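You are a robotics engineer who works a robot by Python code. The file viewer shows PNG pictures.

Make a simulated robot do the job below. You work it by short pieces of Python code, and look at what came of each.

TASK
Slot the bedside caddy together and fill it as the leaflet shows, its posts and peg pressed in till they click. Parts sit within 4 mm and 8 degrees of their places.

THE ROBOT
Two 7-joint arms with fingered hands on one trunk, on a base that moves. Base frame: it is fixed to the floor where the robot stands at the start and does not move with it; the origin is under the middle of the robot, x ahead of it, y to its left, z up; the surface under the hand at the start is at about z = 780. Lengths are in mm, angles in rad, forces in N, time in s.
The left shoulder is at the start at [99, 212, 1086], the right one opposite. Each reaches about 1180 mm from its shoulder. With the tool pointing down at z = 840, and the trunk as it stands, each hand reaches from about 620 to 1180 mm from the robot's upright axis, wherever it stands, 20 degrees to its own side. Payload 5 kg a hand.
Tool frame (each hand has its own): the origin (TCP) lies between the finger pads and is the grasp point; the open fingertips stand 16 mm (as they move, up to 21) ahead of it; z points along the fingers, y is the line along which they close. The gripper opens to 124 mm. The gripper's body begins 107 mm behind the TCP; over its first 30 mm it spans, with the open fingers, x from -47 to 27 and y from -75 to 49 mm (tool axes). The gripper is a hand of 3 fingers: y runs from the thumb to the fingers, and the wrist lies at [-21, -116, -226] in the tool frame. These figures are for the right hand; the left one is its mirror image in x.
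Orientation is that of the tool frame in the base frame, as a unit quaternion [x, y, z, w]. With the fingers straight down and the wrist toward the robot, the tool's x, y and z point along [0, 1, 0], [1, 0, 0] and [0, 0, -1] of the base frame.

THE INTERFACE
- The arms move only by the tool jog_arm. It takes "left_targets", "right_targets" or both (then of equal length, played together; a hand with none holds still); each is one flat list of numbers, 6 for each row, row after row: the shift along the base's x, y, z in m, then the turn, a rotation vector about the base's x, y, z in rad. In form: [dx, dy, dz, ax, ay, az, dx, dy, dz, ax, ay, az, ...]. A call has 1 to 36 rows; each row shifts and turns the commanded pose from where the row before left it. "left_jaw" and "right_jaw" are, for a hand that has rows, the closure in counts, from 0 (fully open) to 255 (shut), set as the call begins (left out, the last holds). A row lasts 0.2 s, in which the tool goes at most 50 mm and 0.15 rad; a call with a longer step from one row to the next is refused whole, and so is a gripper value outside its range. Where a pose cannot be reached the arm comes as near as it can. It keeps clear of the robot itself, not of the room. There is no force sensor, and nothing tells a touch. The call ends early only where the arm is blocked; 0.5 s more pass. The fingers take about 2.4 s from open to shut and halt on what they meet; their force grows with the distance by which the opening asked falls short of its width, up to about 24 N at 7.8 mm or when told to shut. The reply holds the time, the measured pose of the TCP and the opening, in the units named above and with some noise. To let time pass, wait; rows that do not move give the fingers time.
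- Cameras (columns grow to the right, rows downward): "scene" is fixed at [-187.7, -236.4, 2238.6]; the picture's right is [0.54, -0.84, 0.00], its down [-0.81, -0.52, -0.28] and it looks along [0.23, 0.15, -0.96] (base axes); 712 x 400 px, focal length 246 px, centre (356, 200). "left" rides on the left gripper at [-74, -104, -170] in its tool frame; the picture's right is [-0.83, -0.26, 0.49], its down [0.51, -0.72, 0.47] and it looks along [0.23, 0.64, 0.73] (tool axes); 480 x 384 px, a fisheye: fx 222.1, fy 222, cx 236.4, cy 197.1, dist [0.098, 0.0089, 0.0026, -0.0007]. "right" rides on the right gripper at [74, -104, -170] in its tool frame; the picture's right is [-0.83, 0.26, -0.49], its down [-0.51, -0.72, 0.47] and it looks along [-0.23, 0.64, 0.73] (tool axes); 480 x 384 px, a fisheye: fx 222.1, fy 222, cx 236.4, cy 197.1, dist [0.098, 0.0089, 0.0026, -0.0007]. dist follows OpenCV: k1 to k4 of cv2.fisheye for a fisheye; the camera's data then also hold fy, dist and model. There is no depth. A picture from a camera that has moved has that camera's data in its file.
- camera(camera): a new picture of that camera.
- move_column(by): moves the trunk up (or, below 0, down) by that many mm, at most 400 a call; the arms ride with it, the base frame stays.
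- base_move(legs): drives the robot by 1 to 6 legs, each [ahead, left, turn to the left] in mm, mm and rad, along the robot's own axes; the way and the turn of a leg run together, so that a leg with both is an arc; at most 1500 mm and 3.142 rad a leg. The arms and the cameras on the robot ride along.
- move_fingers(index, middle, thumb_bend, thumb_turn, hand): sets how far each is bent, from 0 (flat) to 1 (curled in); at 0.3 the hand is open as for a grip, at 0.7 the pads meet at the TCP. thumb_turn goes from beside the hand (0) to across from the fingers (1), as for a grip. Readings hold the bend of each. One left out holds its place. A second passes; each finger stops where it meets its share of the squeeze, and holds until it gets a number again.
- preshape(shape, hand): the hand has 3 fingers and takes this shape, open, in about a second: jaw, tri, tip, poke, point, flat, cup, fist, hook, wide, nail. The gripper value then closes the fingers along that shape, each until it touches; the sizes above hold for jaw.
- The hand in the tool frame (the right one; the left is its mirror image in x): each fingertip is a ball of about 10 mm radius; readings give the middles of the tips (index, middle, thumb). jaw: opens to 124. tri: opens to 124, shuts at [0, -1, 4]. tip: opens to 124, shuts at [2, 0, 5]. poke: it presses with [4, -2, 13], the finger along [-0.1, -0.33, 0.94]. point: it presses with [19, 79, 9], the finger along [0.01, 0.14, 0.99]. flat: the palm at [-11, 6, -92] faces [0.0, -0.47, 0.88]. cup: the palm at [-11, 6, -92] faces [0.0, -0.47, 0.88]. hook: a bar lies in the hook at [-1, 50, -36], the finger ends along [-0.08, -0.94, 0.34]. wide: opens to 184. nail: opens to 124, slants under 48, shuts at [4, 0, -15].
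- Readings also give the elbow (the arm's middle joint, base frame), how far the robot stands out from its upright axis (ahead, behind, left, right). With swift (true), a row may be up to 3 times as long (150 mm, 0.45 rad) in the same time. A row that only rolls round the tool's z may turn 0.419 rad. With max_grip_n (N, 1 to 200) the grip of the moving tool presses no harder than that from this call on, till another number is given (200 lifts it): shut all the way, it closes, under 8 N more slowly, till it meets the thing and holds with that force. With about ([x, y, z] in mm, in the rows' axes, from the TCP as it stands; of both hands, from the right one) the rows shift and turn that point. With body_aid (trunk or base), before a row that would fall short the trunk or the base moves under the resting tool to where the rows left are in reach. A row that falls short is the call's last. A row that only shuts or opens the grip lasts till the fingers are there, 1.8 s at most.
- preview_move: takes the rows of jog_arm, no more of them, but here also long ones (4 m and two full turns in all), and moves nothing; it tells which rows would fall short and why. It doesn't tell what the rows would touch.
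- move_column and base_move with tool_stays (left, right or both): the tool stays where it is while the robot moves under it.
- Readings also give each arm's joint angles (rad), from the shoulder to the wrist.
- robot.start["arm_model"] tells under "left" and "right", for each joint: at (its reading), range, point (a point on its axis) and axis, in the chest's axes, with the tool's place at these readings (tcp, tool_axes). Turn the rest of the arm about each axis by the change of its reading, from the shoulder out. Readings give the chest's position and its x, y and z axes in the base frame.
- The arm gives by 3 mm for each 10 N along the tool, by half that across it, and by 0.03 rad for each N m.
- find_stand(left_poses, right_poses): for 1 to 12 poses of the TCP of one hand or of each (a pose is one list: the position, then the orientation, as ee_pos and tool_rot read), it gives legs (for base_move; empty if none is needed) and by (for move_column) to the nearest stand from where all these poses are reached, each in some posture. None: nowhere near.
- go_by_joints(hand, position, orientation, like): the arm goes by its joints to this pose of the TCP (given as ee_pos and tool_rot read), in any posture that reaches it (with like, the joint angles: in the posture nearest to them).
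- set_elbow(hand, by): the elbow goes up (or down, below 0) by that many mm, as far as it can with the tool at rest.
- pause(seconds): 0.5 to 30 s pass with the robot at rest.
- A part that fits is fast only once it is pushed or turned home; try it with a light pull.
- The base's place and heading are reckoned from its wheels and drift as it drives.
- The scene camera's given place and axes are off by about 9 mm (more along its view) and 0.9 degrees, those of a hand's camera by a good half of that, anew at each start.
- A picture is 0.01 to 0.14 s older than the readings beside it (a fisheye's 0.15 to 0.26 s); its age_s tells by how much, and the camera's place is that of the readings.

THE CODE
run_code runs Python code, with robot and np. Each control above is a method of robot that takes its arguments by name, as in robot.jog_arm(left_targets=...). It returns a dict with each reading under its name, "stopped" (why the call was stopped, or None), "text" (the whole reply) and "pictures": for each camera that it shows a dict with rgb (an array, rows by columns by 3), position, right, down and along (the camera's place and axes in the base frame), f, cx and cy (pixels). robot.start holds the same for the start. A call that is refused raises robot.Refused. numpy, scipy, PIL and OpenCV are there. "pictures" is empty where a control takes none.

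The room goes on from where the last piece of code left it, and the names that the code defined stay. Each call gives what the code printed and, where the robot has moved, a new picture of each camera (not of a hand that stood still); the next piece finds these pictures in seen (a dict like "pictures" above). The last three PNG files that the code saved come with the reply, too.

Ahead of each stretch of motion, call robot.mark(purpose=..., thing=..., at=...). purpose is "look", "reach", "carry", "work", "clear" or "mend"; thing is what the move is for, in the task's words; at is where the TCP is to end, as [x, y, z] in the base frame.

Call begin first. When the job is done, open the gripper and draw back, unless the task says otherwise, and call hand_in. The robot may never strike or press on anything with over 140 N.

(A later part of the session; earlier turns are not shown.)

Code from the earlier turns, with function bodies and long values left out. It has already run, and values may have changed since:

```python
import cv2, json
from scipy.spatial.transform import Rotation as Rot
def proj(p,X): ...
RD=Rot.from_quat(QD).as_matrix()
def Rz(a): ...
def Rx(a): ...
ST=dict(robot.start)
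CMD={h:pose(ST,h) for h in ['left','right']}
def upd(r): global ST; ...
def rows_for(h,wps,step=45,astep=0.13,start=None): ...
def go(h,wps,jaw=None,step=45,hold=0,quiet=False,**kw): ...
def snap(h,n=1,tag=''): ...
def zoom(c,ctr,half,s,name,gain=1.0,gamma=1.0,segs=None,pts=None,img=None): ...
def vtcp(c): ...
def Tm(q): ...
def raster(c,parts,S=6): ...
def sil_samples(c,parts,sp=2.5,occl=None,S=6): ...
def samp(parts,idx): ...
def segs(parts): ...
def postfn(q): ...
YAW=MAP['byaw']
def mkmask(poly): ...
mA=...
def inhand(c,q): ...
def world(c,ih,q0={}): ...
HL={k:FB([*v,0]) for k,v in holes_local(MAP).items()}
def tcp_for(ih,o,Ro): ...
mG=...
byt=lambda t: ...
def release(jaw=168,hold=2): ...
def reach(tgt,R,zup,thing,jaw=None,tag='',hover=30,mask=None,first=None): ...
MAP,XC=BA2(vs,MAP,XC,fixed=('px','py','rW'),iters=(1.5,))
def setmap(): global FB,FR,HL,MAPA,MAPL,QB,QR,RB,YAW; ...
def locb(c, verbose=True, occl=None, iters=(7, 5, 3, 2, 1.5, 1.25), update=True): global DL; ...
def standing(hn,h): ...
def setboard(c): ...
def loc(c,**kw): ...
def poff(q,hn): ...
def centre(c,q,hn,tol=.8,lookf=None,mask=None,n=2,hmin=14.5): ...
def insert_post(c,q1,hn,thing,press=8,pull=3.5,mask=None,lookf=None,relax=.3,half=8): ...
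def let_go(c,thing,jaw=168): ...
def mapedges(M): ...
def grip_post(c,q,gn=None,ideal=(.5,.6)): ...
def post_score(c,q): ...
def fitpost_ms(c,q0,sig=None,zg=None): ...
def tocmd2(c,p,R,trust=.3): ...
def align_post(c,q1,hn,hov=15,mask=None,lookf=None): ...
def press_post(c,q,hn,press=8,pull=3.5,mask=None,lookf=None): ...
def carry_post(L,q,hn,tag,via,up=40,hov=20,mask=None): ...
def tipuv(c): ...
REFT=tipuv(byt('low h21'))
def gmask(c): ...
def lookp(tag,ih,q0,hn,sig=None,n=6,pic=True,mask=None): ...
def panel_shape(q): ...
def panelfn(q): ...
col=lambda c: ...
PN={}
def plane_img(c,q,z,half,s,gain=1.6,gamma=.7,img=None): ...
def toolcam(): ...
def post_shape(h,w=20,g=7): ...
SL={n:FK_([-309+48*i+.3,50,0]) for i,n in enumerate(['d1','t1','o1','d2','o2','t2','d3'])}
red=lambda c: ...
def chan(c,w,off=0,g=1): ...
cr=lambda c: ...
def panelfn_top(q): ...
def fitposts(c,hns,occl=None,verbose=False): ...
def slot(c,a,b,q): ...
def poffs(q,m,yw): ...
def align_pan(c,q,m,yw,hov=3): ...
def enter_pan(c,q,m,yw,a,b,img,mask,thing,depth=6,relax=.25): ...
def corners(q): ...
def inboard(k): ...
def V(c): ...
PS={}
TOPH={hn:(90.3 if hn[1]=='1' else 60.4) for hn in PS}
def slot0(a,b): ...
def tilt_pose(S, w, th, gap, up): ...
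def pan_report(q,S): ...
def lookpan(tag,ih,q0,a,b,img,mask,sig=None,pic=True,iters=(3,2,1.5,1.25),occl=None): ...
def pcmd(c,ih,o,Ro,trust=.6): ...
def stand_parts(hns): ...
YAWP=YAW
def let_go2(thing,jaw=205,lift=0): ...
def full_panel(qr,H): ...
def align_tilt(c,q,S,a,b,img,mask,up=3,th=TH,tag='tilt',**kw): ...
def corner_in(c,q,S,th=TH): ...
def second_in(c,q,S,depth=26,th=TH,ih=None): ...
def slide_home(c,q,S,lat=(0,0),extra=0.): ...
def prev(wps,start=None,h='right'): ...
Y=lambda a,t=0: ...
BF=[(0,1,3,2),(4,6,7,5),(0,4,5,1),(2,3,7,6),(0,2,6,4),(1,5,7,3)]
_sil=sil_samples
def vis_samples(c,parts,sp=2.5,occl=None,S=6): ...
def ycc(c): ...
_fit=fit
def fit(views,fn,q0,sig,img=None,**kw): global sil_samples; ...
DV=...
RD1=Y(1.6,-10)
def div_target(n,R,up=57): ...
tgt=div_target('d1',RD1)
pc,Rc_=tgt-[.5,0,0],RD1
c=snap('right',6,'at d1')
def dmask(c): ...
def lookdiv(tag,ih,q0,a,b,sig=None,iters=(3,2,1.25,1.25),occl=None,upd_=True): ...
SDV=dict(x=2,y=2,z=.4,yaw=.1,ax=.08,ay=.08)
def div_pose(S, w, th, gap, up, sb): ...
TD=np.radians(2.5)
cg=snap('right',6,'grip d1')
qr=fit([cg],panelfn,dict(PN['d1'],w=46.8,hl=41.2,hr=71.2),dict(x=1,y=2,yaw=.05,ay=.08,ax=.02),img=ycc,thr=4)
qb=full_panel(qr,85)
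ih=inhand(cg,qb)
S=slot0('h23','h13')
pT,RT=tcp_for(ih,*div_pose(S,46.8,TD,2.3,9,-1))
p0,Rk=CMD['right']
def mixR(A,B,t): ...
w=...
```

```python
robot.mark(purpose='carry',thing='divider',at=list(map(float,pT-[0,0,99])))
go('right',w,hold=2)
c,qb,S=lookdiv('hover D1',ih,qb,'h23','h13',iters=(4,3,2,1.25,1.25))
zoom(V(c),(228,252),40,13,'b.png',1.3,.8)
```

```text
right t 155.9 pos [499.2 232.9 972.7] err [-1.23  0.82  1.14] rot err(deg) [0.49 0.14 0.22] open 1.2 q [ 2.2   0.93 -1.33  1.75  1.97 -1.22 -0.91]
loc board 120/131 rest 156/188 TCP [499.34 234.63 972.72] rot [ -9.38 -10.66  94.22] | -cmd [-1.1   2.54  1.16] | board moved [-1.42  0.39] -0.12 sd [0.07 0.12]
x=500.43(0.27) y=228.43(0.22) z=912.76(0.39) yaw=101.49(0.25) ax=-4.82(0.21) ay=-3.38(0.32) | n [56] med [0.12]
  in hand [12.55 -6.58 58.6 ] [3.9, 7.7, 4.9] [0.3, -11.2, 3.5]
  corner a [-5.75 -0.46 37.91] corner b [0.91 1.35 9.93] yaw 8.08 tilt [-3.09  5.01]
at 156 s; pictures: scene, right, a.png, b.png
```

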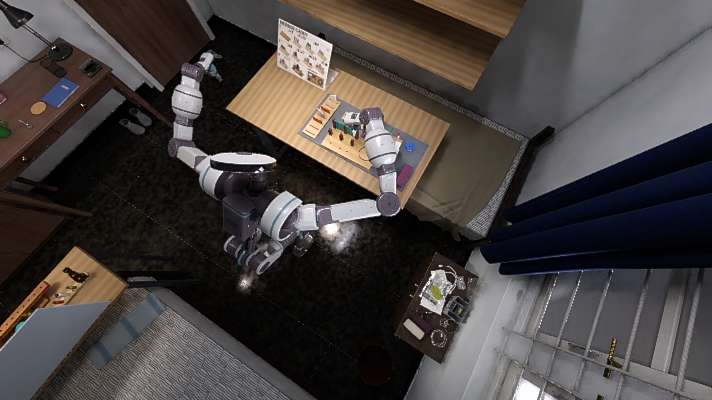

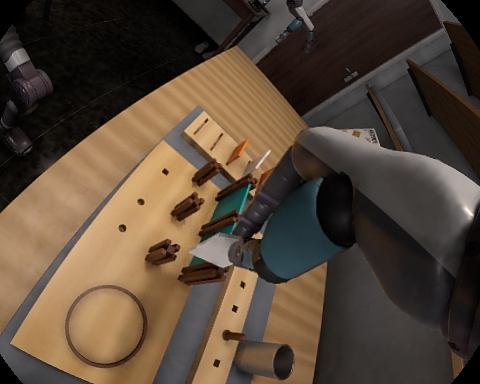

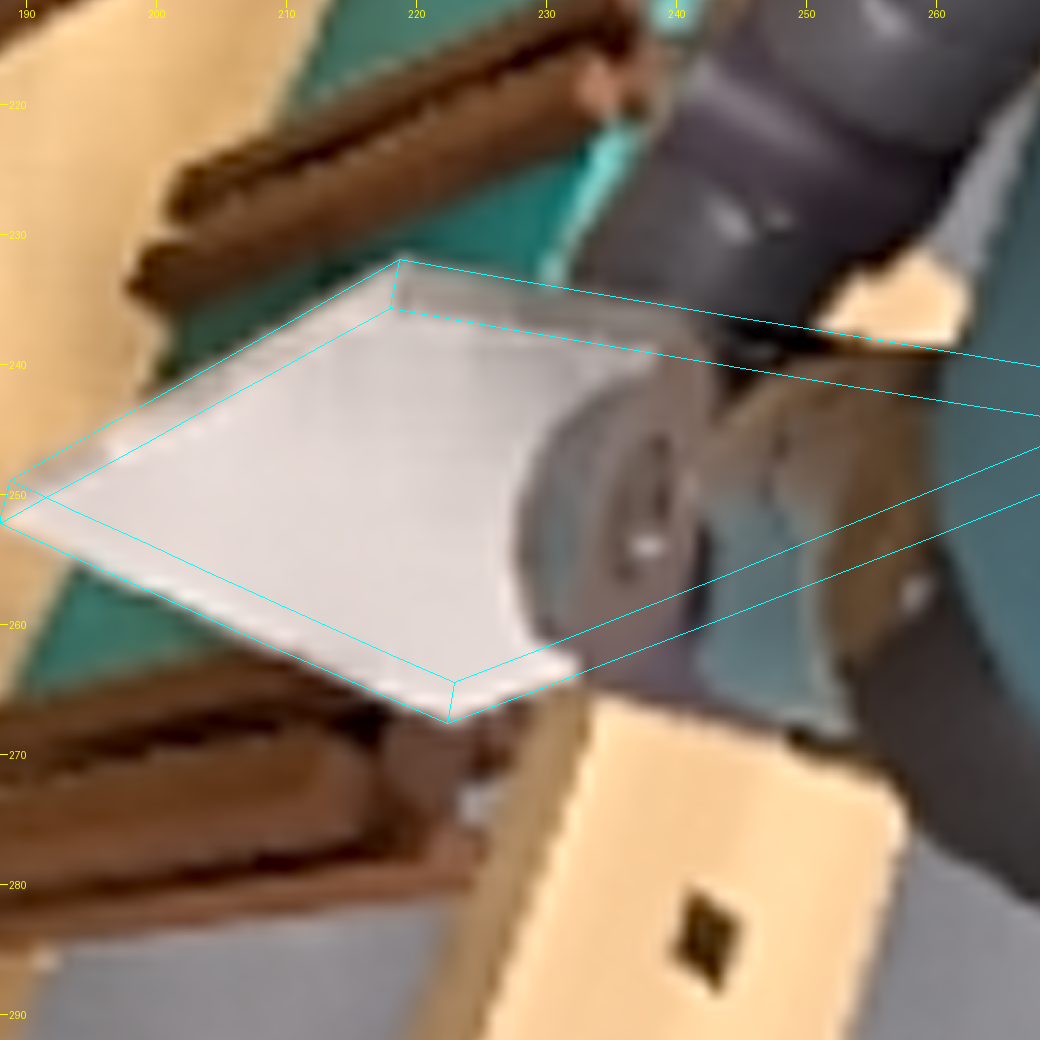

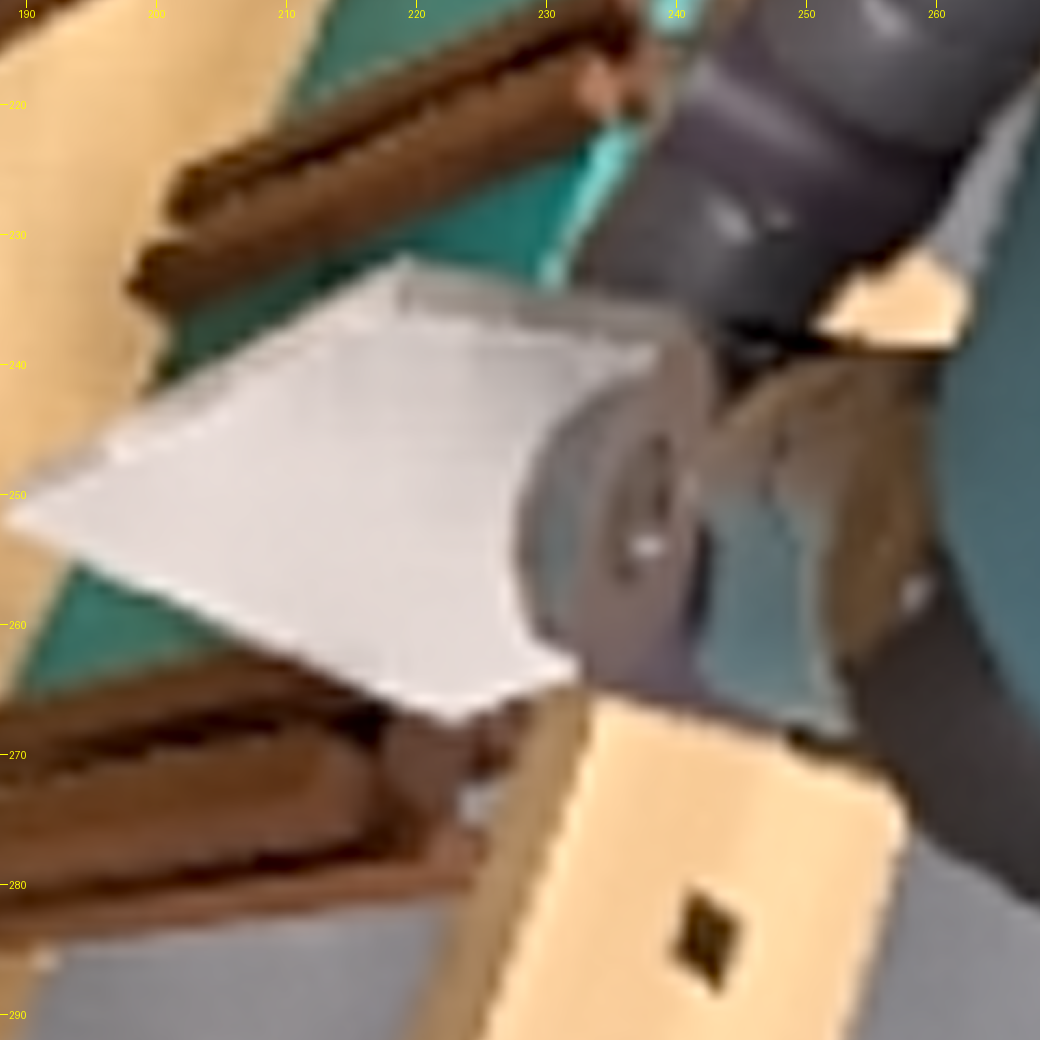

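```python
def post_offs(c,hns,occl):
    out={}
    for hn in hns:
        q0=dict(standing(hn,TOPH[hn]),yaw=PS[hn]['yaw']-YAWP+YAW,w=19.9); q0['x']+=.15
        qq=fit([c],postfn,q0,dict(x=.7,y=.7,ax=.004,ay=.004),occl=occl,verbose=False,iters=(2,1.25,1.25)); out[hn]=(np.array([qq['x'],qq['y'],qq['z']])+Tm(qq)[:,2]*qq['h']-HL[hn]-[.4,-.2,TOPH[hn]])[:2]
    return out
print(post_offs(c,('h13','h23','h22','h12'),panelfn(qb)))
def align_div(c,q,S,a,b,sb,up=3,tag='tilt D'):
    ih=inhand(c,q); pc,Rk=pcmd(c,ih,*div_pose(S,q['w'],TD,2.3,up,sb),trust=.6)
    go('right',[(pc+[0,0,2.5],Rk,5),(pc,Rk,2)],hold=2,quiet=True)
    return lookdiv(tag,ih,q,a,b)
c,qb,S=align_div(c,qb,S,'h23','h13',-1,tag='tilt D1'); print(post_offs(c,('h13','h23','h22'),panelfn(qb)))
```

```text
{'h13': array([-0.28,  0.63]), 'h23': array([-0.53,  0.38]), 'h22': array([-0.58,  0.51]), 'h12': array([-0.24,  0.41])}
loc board 104/111 rest 158/190 TCP [500.2  232.15 966.73] rot [ -5.46 -13.22  85.44] | -cmd [0.31 2.31 1.25] | board moved [-0.02  0.33] 0.02 sd [0.07 0.15]
x=499.77(0.31) y=231.11(0.23) z=906.44(0.39) yaw=92.99(0.24) ax=-0.21(0.18) ay=-2.08(0.34) | n [56] med [0.1]
  in hand [12.67 -6.72 58.57] [3.9, 7.7, 4.9] [0.7, -10.9, 2.2]
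  corner a [ 0.13  0.28 31.71] corner b [-0.23  1.61  3.49] yaw -0.44 tilt [-2.06  0.33]
{'h13': array([-0.33,  0.2 ]), 'h23': array([-0.43,  0.02]), 'h22': array([-0.55,  0.21])}
at 157 s; pictures: scene, right, a.png
```

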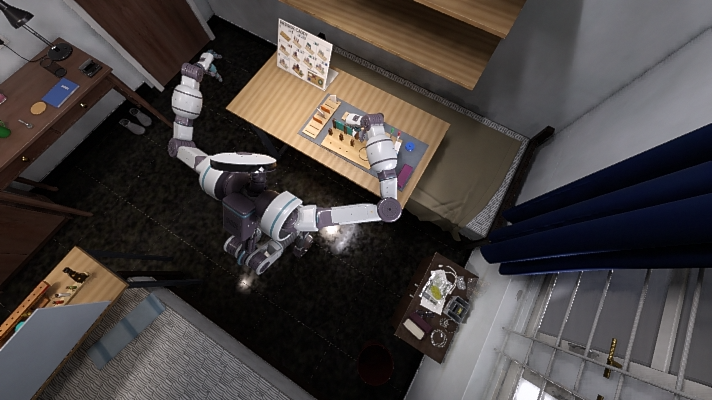

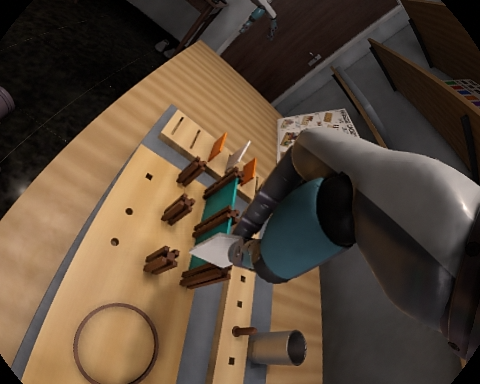

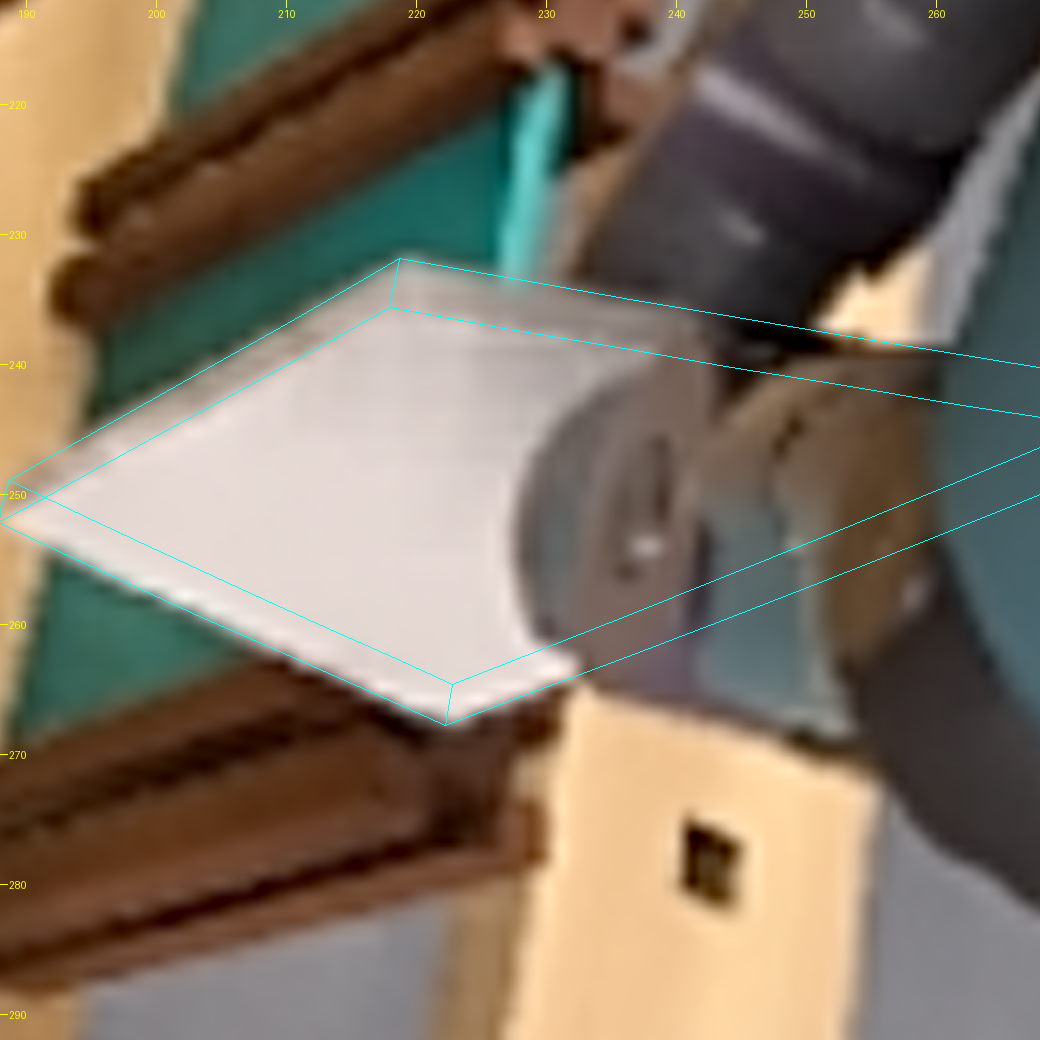

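```python
def div_in1(c,q,S,a,b,sb,tag):
    ih=inhand(c,q); w=q['w']; P_=lambda gap,up:pcmd(c,ih,*div_pose(S,w,TD,gap,up,sb),trust=.85)
    robot.mark(purpose='work',thing='divider',at=list(map(float,vtcp(c)[0]-[0,0,93])))
    go('right',[(*P_(2.5,1.5),2.5),(*P_(2.5,-7),2.8),(*P_(0,-17),3.5),(*P_(-.4,-24),3.5)],hold=1,quiet=True)
    return (*lookdiv(tag,ih,q,a,b,occl=stand_parts([b if sb<0 else a])[0:0] or None),ih)
c,qb,S,ih0=div_in1(c,qb,S,'h23','h13',-1,'in D1')
```

```text
loc board 100/111 rest 153/174 TCP [501.66 232.32 941.74] rot [ -5.44 -13.69  85.95] | -cmd [0.09 2.33 3.69] | board moved [0.02 0.13] -0.0 sd [0.06 0.15]
x=501.23(0.37) y=231.51(0.23) z=881.43(0.40) yaw=93.55(0.42) ax=0.03(0.19) ay=-2.15(0.43) | n [52] med [0.1]
  in hand [12.99 -6.76 58.51] [3.9, 7.7, 4.9] [0.7, -10.9, 2.2]
  corner a [ 0.08 -1.17  6.67] corner b [  0.19   0.16 -21.48] yaw 0.13 tilt [-2.14  0.1 ]
at 160 s; pictures: scene, right, a.png
```

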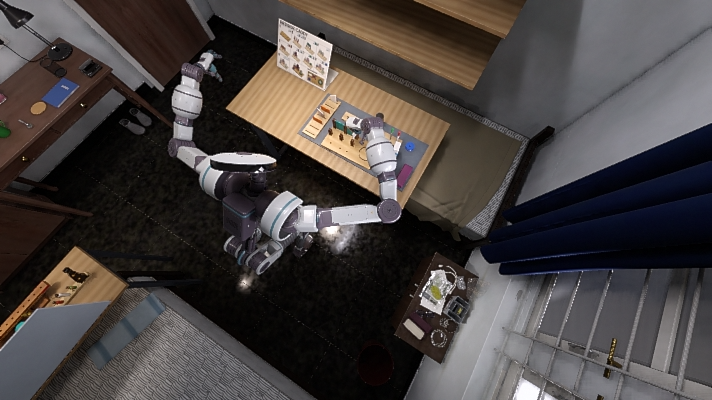

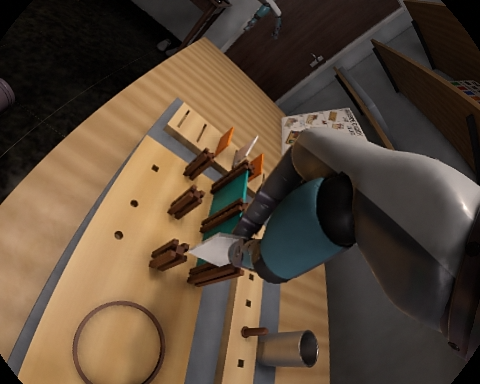

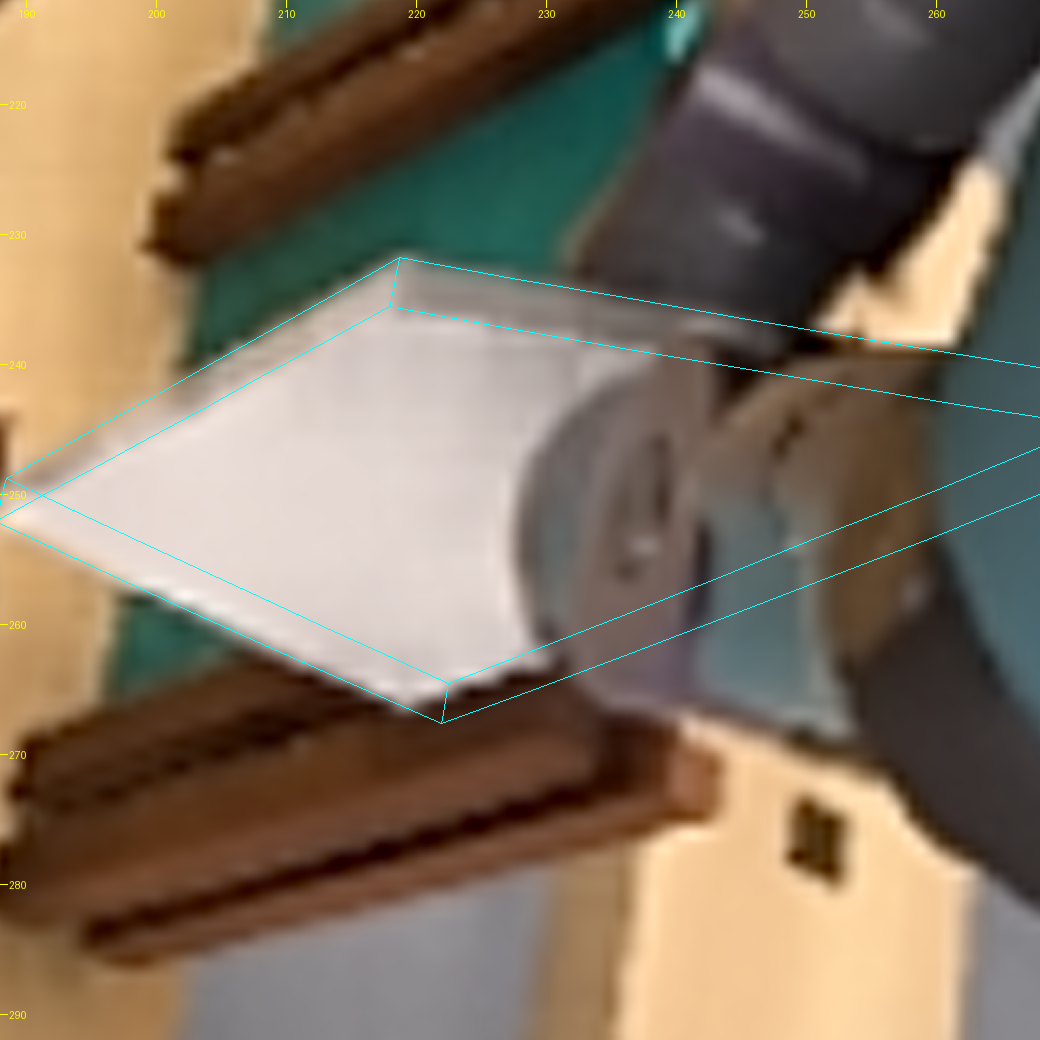

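```python
def div_in2(c,q,S,a,b,sb,tag,ih=None):
    ih=ih or inhand(c,q); w=q['w']; P_=lambda th,gap,up:pcmd(c,ih,*div_pose(S,w,th,gap,up,sb),trust=.85)
    go('right',[(*P_(TD,-.3,-36),3),(*P_(0,.6,-52),4)],hold=1,quiet=True)
    return lookdiv(tag,ih,q,a,b,sig=dict(SDV,z=1),occl=stand_parts([a,b]))
_zoom=zoom
def zoom(c,ctr,half,s,name,*a,**k):
    if ctr==(228,252) and half==40: ctr,half,s=(220,252),46,11
    return _zoom(c,ctr,half,s,name,*a,**k)
c,qb,S=div_in2(c,qb,S,'h23','h13',-1,'in2 D1')
```

```text
loc board 102/110 rest 133/154 TCP [503.6  232.35 908.53] rot [ -3.83 -12.12  85.88] | -cmd [ 0.14  2.16 -0.42] | board moved [-0.03  0.11] -0.01 sd [0.06 0.15]
x=501.20(1.07) y=231.89(0.53) z=848.21(0.94) yaw=91.27(0.96) ax=0.54(0.30) ay=-0.26(1.15) | n [30] med [0.08]
  in hand [12.83 -6.51 58.62] [3.9, 7.7, 4.9] [0.7, -10.9, 2.2]
  corner a [  1.29  -1.19 -25.79] corner b [ -0.47   0.14 -55.46] yaw -2.15 tilt [-0.3  -0.52]
at 162 s; pictures: scene, right, a.png
```

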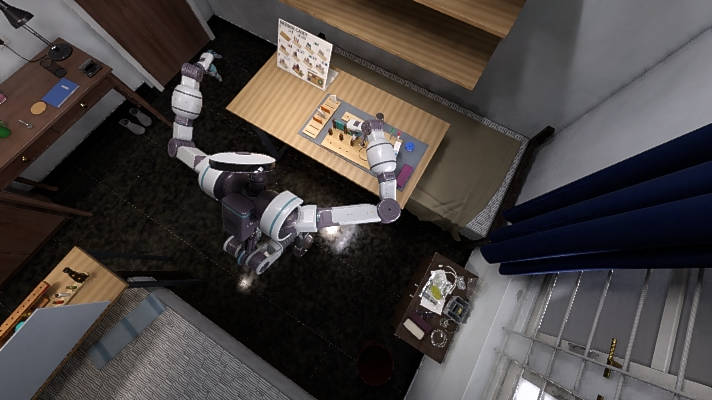

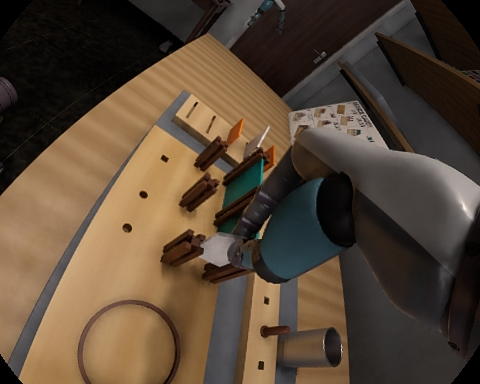

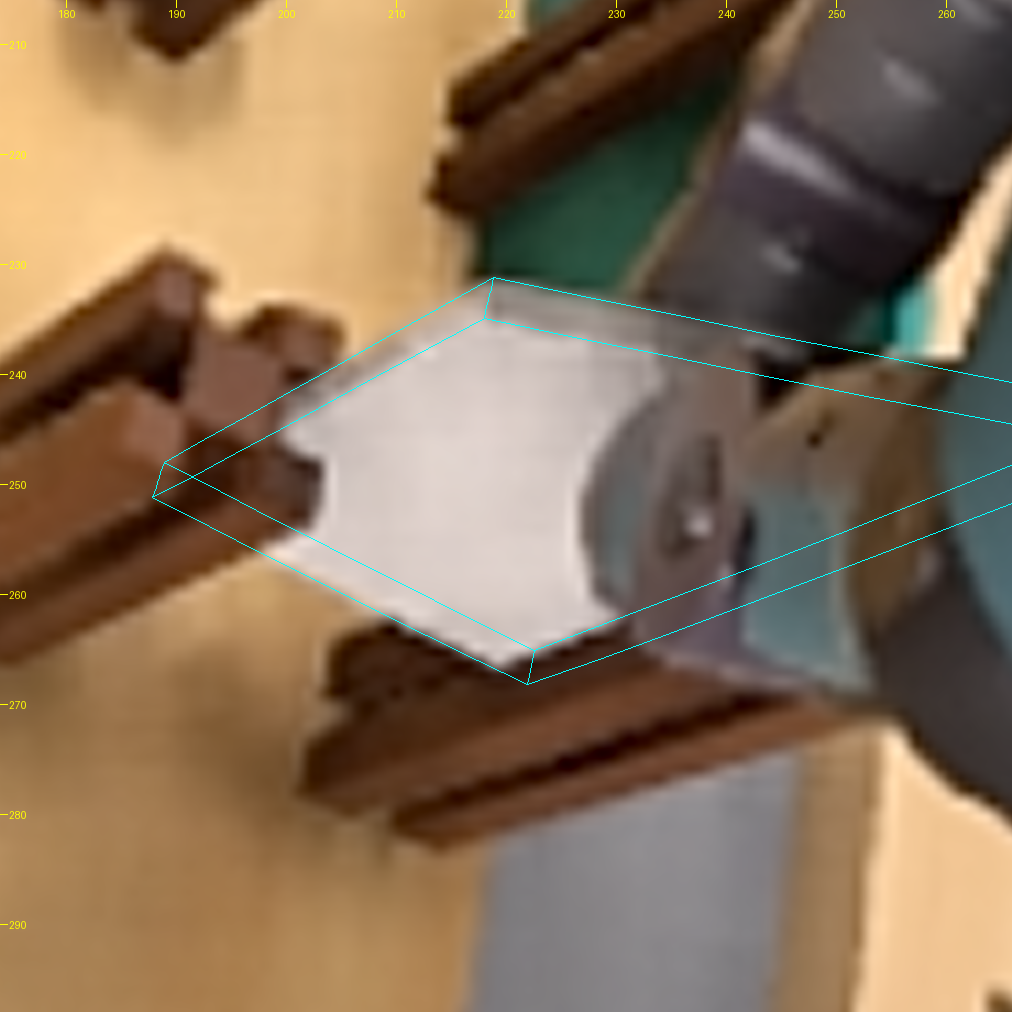

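```python
ih=inhand(c,qb); slide_home(c,qb,S,(0,0))
c,qb,S=lookdiv('home D1',ih,qb,'h23','h13',sig=dict(SDV,z=1),occl=stand_parts(['h23','h13']))
```

```text
loc board 94/106 rest 130/148 TCP [501.69 232.24 875.75] rot [ -3.81 -12.2   85.87] | -cmd [-1.76  2.05  1.52] | board moved [ 0.01 -0.09] 0.02 sd [0.06 0.16]
x=498.96(1.95) y=232.18(0.53) z=815.48(0.97) yaw=91.98(2.18) ax=1.29(1.58) ay=-0.08(4.03) | n [18] med [0.09]
  in hand [13.22 -6.19 58.53] [3.9, 7.7, 4.9] [0.7, -10.9, 2.2]
  corner a [  1.51   1.04 -58.46] corner b [  0.32   2.36 -88.25] yaw -1.46 tilt [-0.16 -1.28]
at 164 s; pictures: scene, right, a.png
```

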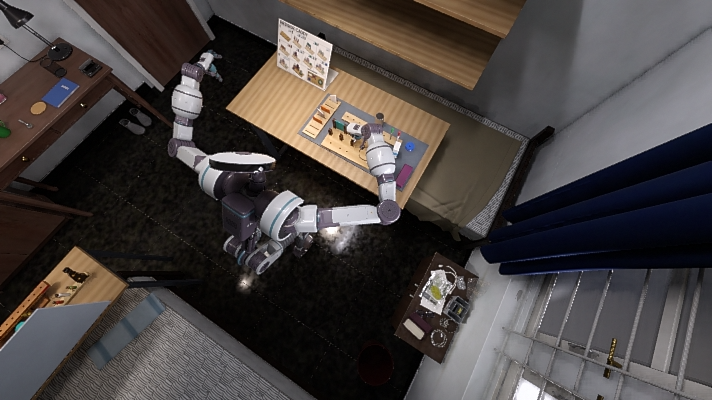

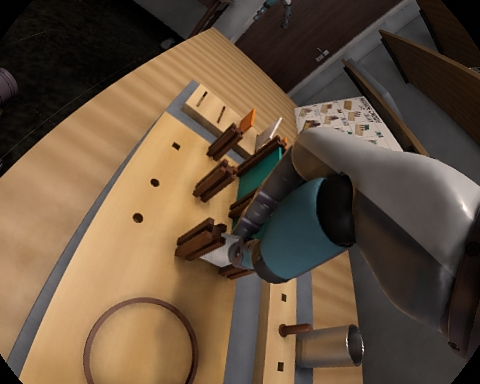

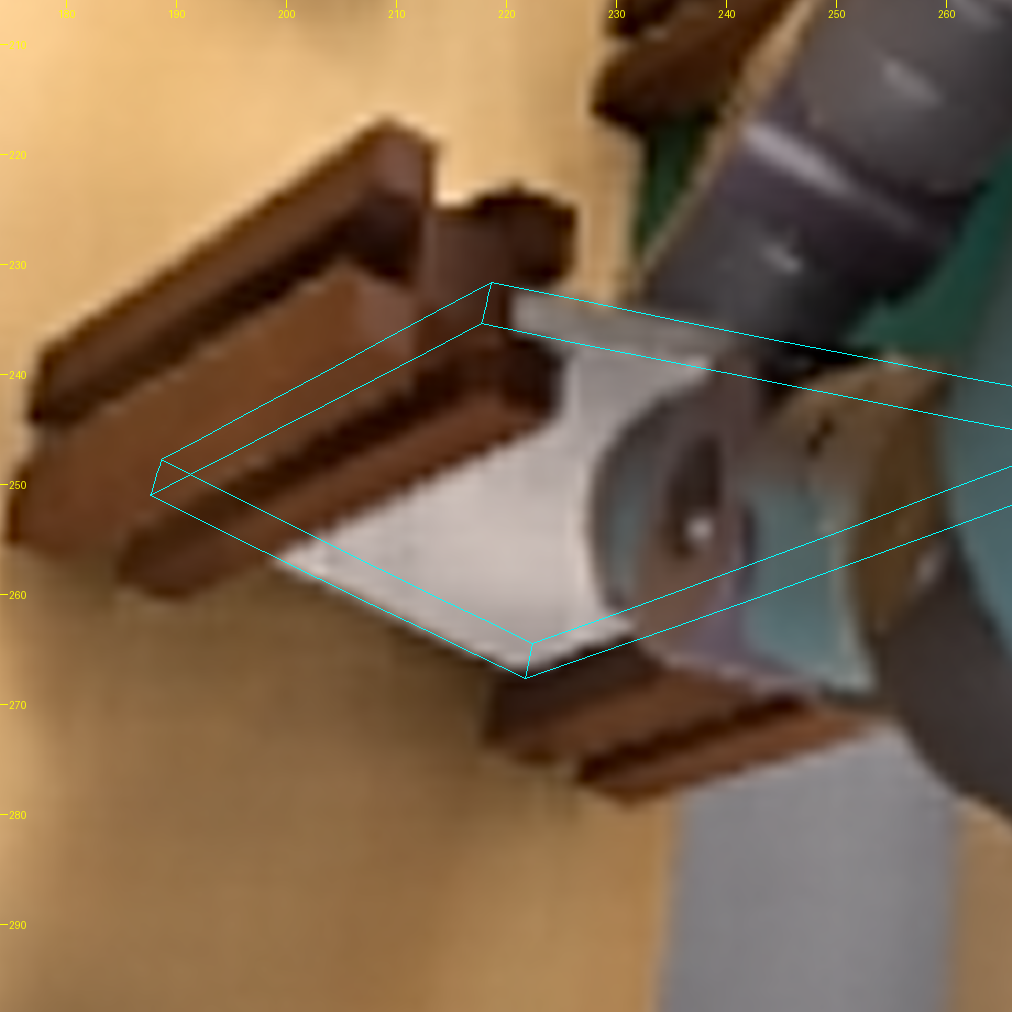

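```python
let_go2('divider',jaw=205)
PN['d3'].update(ay=.02,x=686.8,hl=41.2,hr=71.2,w=46.8)
def reach_div(n,R,tag,mid=None):
    tgt=div_target(n,R); robot.mark(purpose='reach',thing='divider',at=list(map(float,tgt)))
    p0,Rk=CMD['right']; pc=tgt-[1.,-1,0]; up=p0+[-4,0,62]
    go('right',[(p0+[-1,0,28],None,14),(up,None,34),(pc+(up-pc)*[.06,.06,0]+[0,0,72],R),(pc+[0,0,36],R,20),(pc,R,12)],hold=2,quiet=True)
    c=snap('right',6,tag); c['cmd']=CMD['right']; c['mask']=mA; loc(c)
    q=fit([c],panelfn,PN[n],dict(x=1,y=1.5,ay=.05),img=ycc,thr=4); PN[n]=q; print('off',vtcp(c)[0]-div_target(n,R))
    zoom(V(c),(235,250),50,10,'a.png',1.2,.8,segs=segs(panelfn(q))); return c
c=reach_div('d3',RD1,'at d3')
```

```text
loc board 0/0 rest 220/236 TCP [688.05 526.02 854.11] rot [-9.89  0.27  1.7 ] | -cmd [ 0.37 -1.3  -2.19] | board moved [0. 0.] 0.0 sd [5. 5.]
x=687.95(0.13) y=529.24(0.18) ay=-0.37(0.21) | n [39] med [0.26]
off [-0.64 -2.77 -2.2 ]
at 171 s; pictures: scene, right, a.png
```

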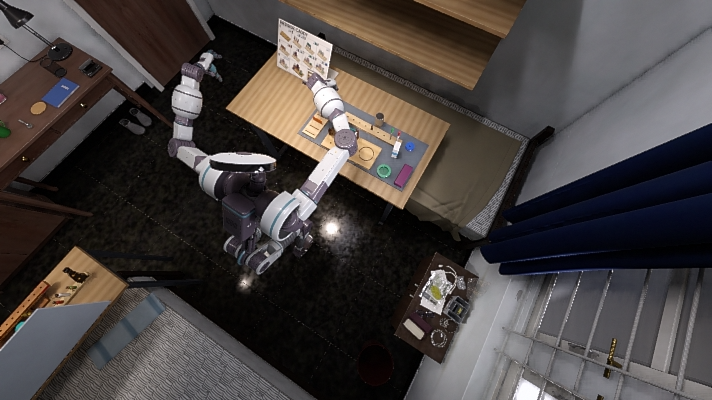

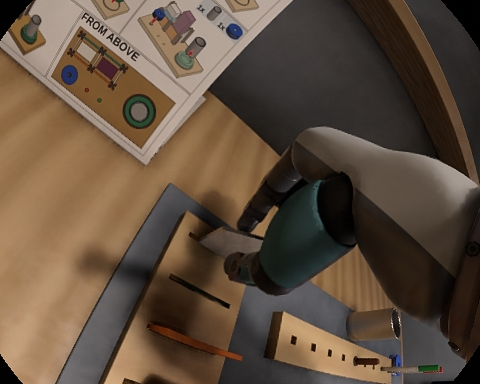

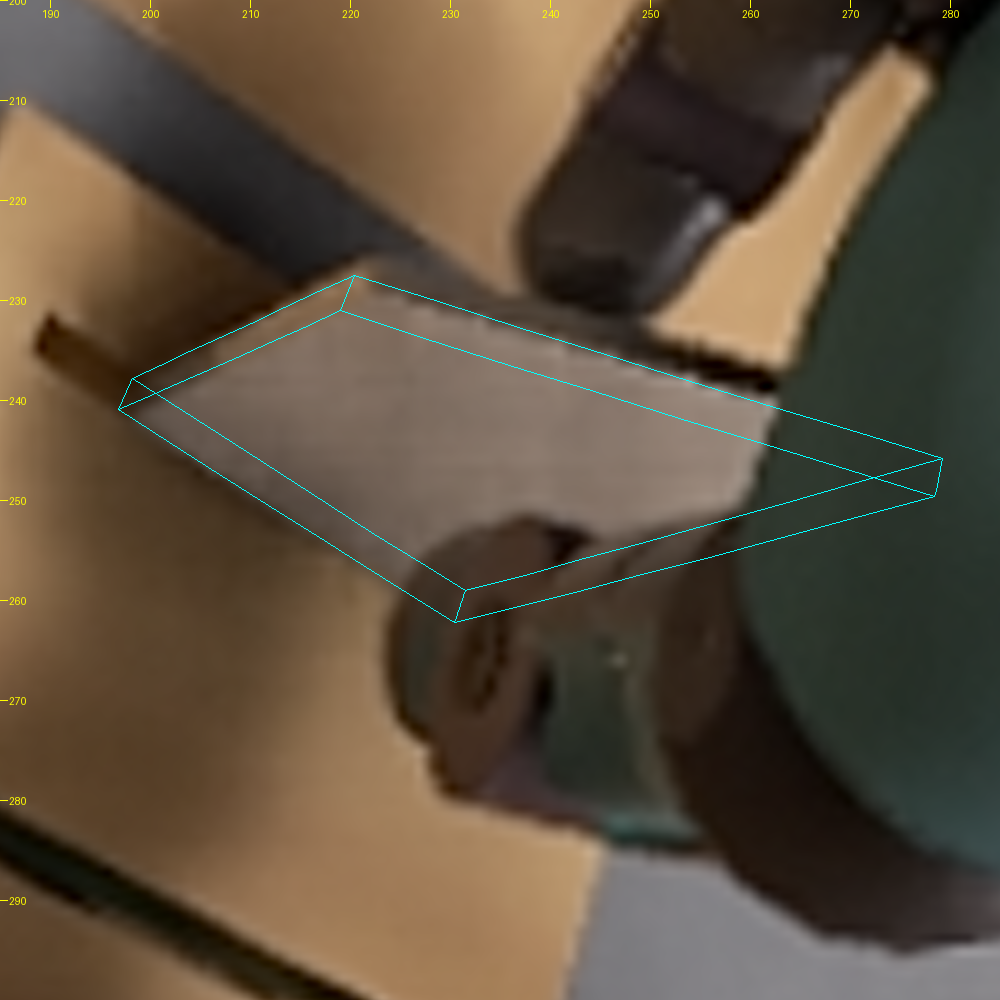

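```python
k=byt('tilt D1'); q_=fit([k],panelfn,world(k,ih0,qb),SDV,img=ycc,thr=4,verbose=False); IHD=inhand(k,q_); print(IHD)
go('right',[],jaw=255,hold=3,quiet=True,max_grip_n=10); print(ST['right_opening'],ST['right_fingertips'])
cg=snap('right',6,'grip d3'); cg['cmd']=CMD['right']; cg['mask']=mG; loc(cg); cg['mask']=dmask(cg)
qr=fit([cg],panelfn,dict(PN['d3'],x=687,y=527,ay=.01),dict(x=.7,y=1.5,yaw=.05,ay=.05,ax=.01),img=ycc,thr=4,iters=(2,1.25,1.25))
zoom(V(cg),(228,252),40,13,'b.png',1.5,.8,segs=segs(panelfn(qr)))
qb=full_panel(qr,85); ihr=inhand(cg,qb); ih=(IHD[0]+[ihr[0][0]-12.88,0,ihr[0][2]-58.4],IHD[1]); print(ihr[0],ih[0])
S=slot0('h22','h12'); pT,RT=tcp_for(ih,*div_pose(S,46.8,TD,2.3,8,-1)); pT=pT-[0,2,1]
p0,Rk=CMD['right']
w=[(p0+[0,0,20],None,10),(p0+[0,0,45],None,30),(p0+[-25,-65,100],mixR(Rk,RT,.25)),(pT+[45,55,18],mixR(Rk,RT,.75)),(pT+[3,3,9],RT,35),(pT,RT,5)]
robot.mark(purpose='carry',thing='divider',at=list(map(float,pT-[0,0,98])))
go('right',w,hold=2)
c,qb,S=lookdiv('hover D2',ih,qb,'h22','h12',iters=(4,3,2,1.25,1.25))
```

```text
(array([12.68, -6.72, 58.57]), array([[ 0.13,  0.98, -0.17],
       [ 0.99, -0.12,  0.1 ],
       [ 0.07, -0.18, -0.98]]))
0.1 [[5.0, 5.0, 5.0], [-12.2, -4.6, -63.8], [1.0, -13.7, 4.5]]
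loc board 0/0 rest 222/244 TCP [688.52 525.76 854.32] rot [-9.84  0.03  1.6 ] | -cmd [ 0.85 -1.56 -1.98] | board moved [0. 0.] 0.0 sd [5. 5.]
x=688.21(0.16) y=526.09(0.37) yaw=2.21(0.85) ay=-1.27(0.41) ax=0.75(0.53) | n [29] med [0.23]
[10.58  0.18 58.  ] [10.38 -6.72 58.17]
right t 176.6 pos [489.6 312.9 970.3] err [-2.41  0.89  1.11] rot err(deg) [ 0.13 -0.01 -0.05] open 0.1 q [ 2.19  0.87 -1.34  1.84  1.85 -1.04 -0.64]
loc board 77/86 rest 166/208 TCP [491.84 314.9  970.67] rot [ -5.63 -13.82  85.76] | -cmd [-0.17  2.89  1.48] | board moved [ 0.03 -0.09] -0.02 sd [0.08 0.13]
x=495.17(0.33) y=313.26(0.23) z=911.23(0.39) yaw=98.51(0.28) ax=2.30(0.21) ay=-4.55(0.38) | n [53] med [0.07]
  in hand [ 9.29 -7.28 58.38] [3.9, 5.0, 4.9] [-0.7, -13.1, 3.7]
  corner a [-1.86 -0.16 35.37] corner b [2.23 1.49 9.41] yaw 5.09 tilt [-4.67 -2.02]
at 177 s; pictures: scene, right, b.png, a.png
```

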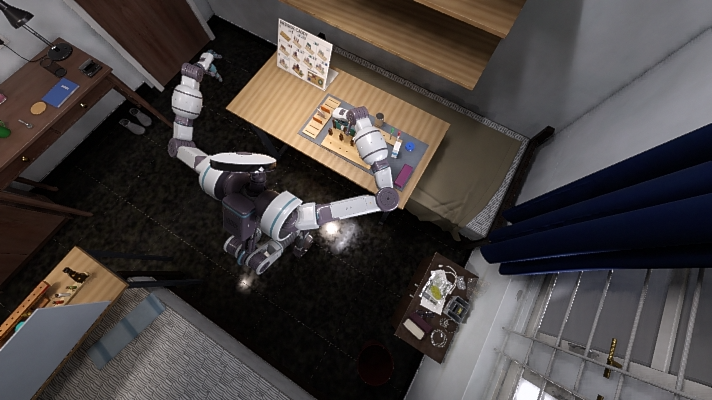

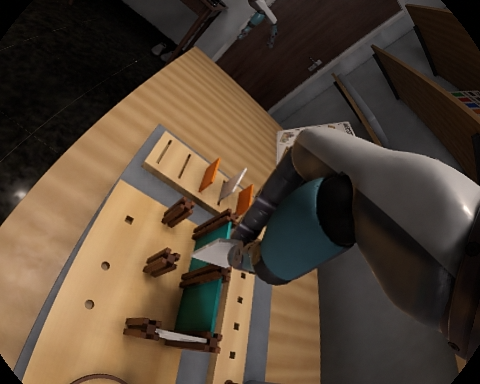

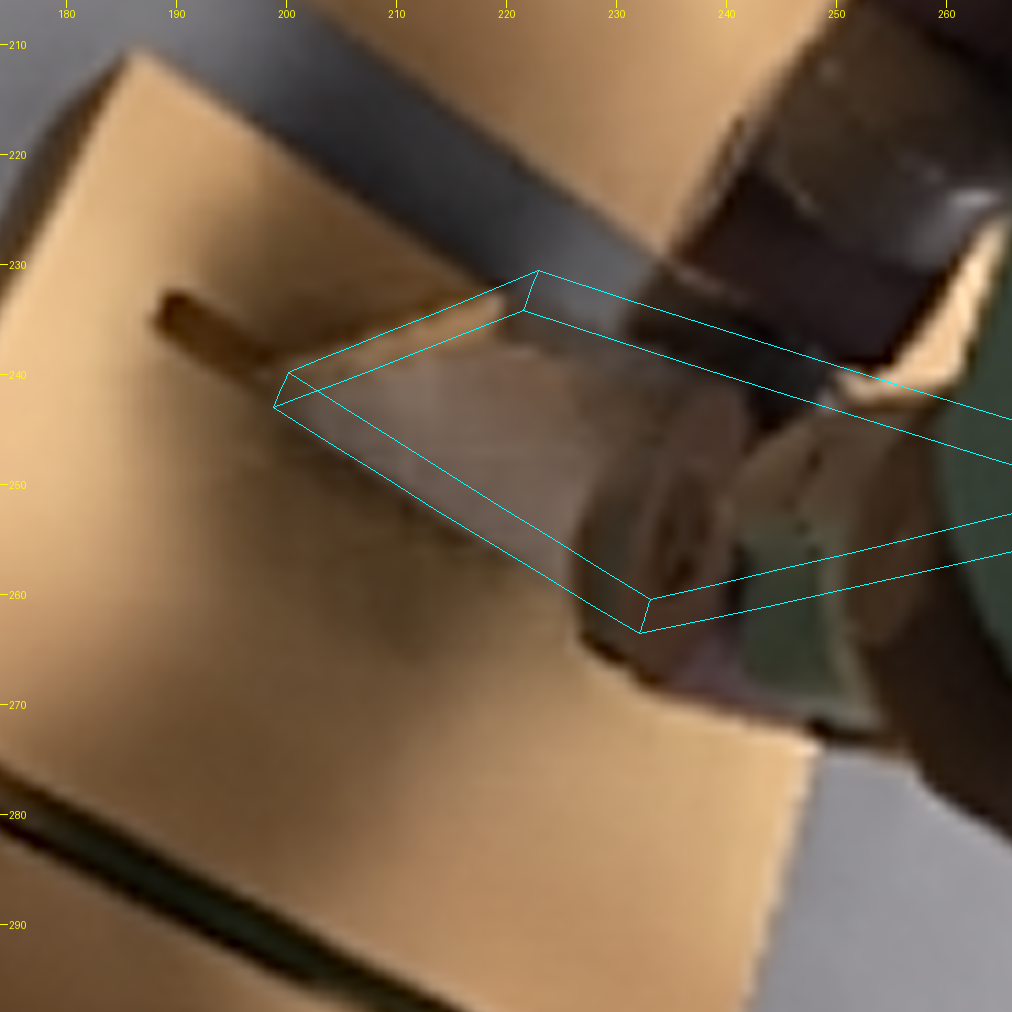

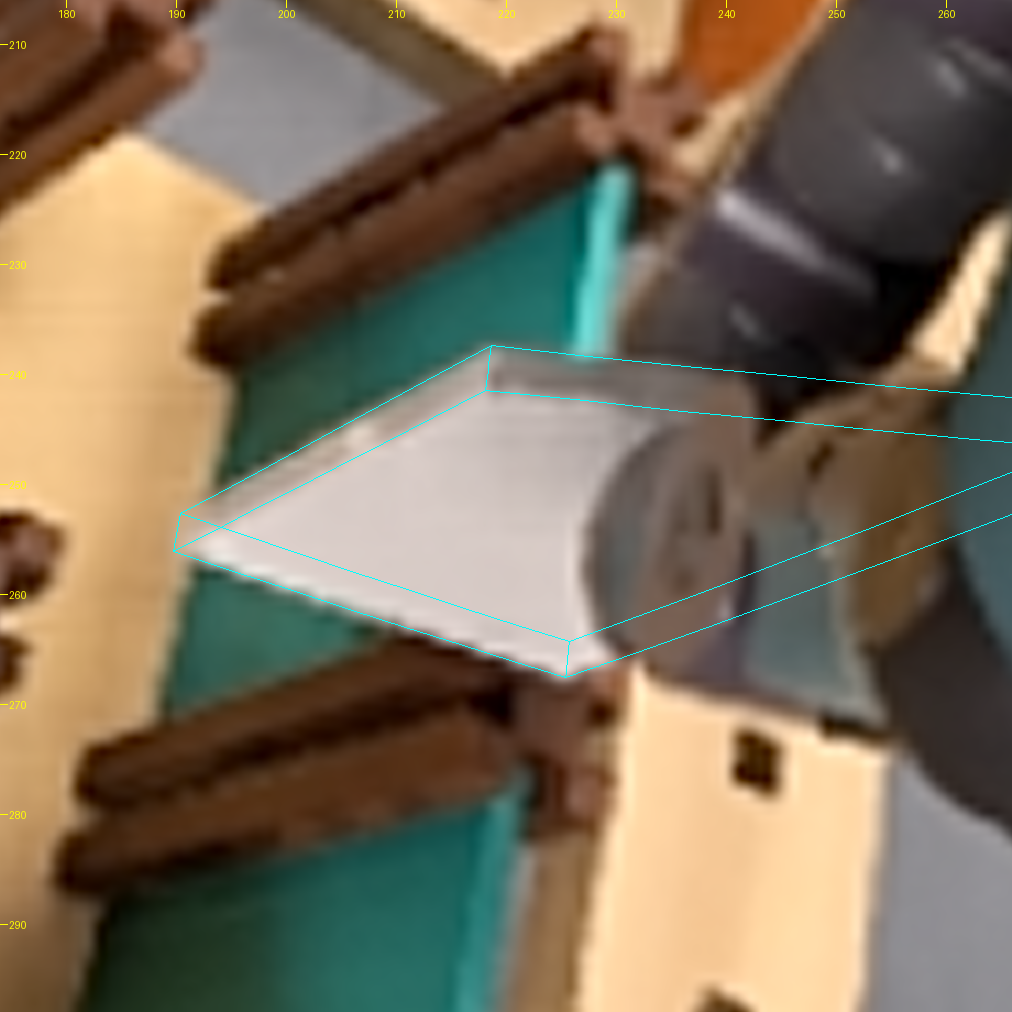

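```python
import inspect
robot.mark(purpose='carry',thing='divider',at=list(map(float,vtcp(c)[0]-[0,0,6])))
c,qb,S=align_div(c,qb,S,'h22','h12',-1,tag='tilt D2')
```

```text
loc board 83/89 rest 160/199 TCP [493.69 316.45 964.89] rot [ -6.04 -10.44  81.13] | -cmd [0.06 1.47 0.46] | board moved [-0.   -0.09] 0.03 sd [0.08 0.13]
x=494.34(0.33) y=313.29(0.20) z=905.43(0.39) yaw=93.29(0.29) ax=0.62(0.20) ay=-2.71(0.40) | n [49] med [0.08]
  in hand [ 9.67 -6.79 58.36] [3.9, 5.0, 4.9] [0.3, -12.5, 4.0]
  corner a [ 0.41  0.78 30.43] corner b [0.28 2.13 2.76] yaw -0.15 tilt [-2.74 -0.46]
at 178 s; pictures: scene, right, a.png
```

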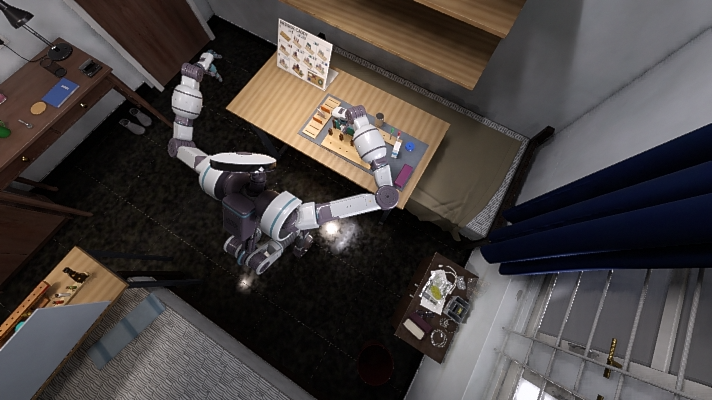

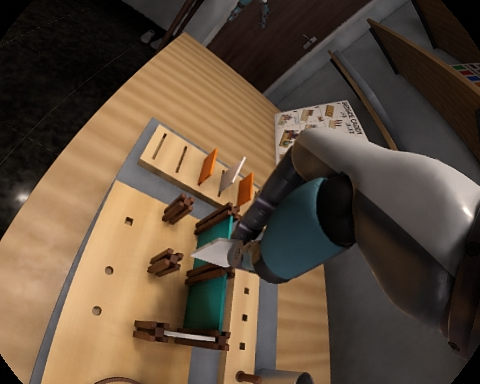

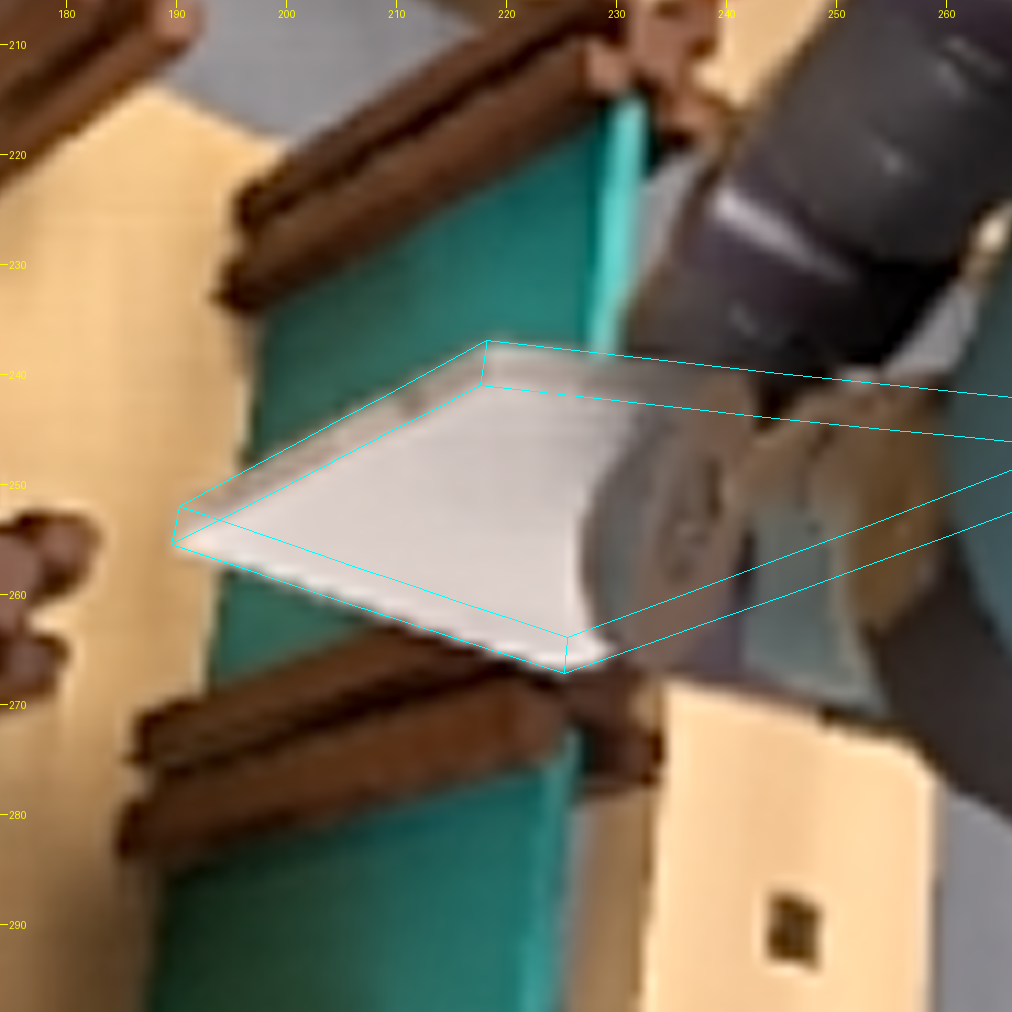

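```python
c,qb,S,ih0=div_in1(c,qb,S,'h22','h12',-1,'in D2')
```

```text
loc board 77/86 rest 156/192 TCP [495.86 317.08 940.76] rot [-5.91 -9.86 81.21] | -cmd [-0.6   1.6   2.91] | board moved [-0.02  0.04] -0.02 sd [0.08 0.12]
x=496.11(0.32) y=313.67(0.19) z=881.30(0.40) yaw=93.29(0.41) ax=0.19(0.22) ay=-2.24(0.42) | n [51] med [0.12]
  in hand [ 9.58 -6.76 58.4 ] [3.9, 5.0, 4.9] [0.3, -12.5, 4.0]
  corner a [ 0.65 -0.99  6.49] corner b [  0.54   0.35 -21.57] yaw -0.13 tilt [-2.25 -0.05]
at 180 s; pictures: scene, right, a.png
```

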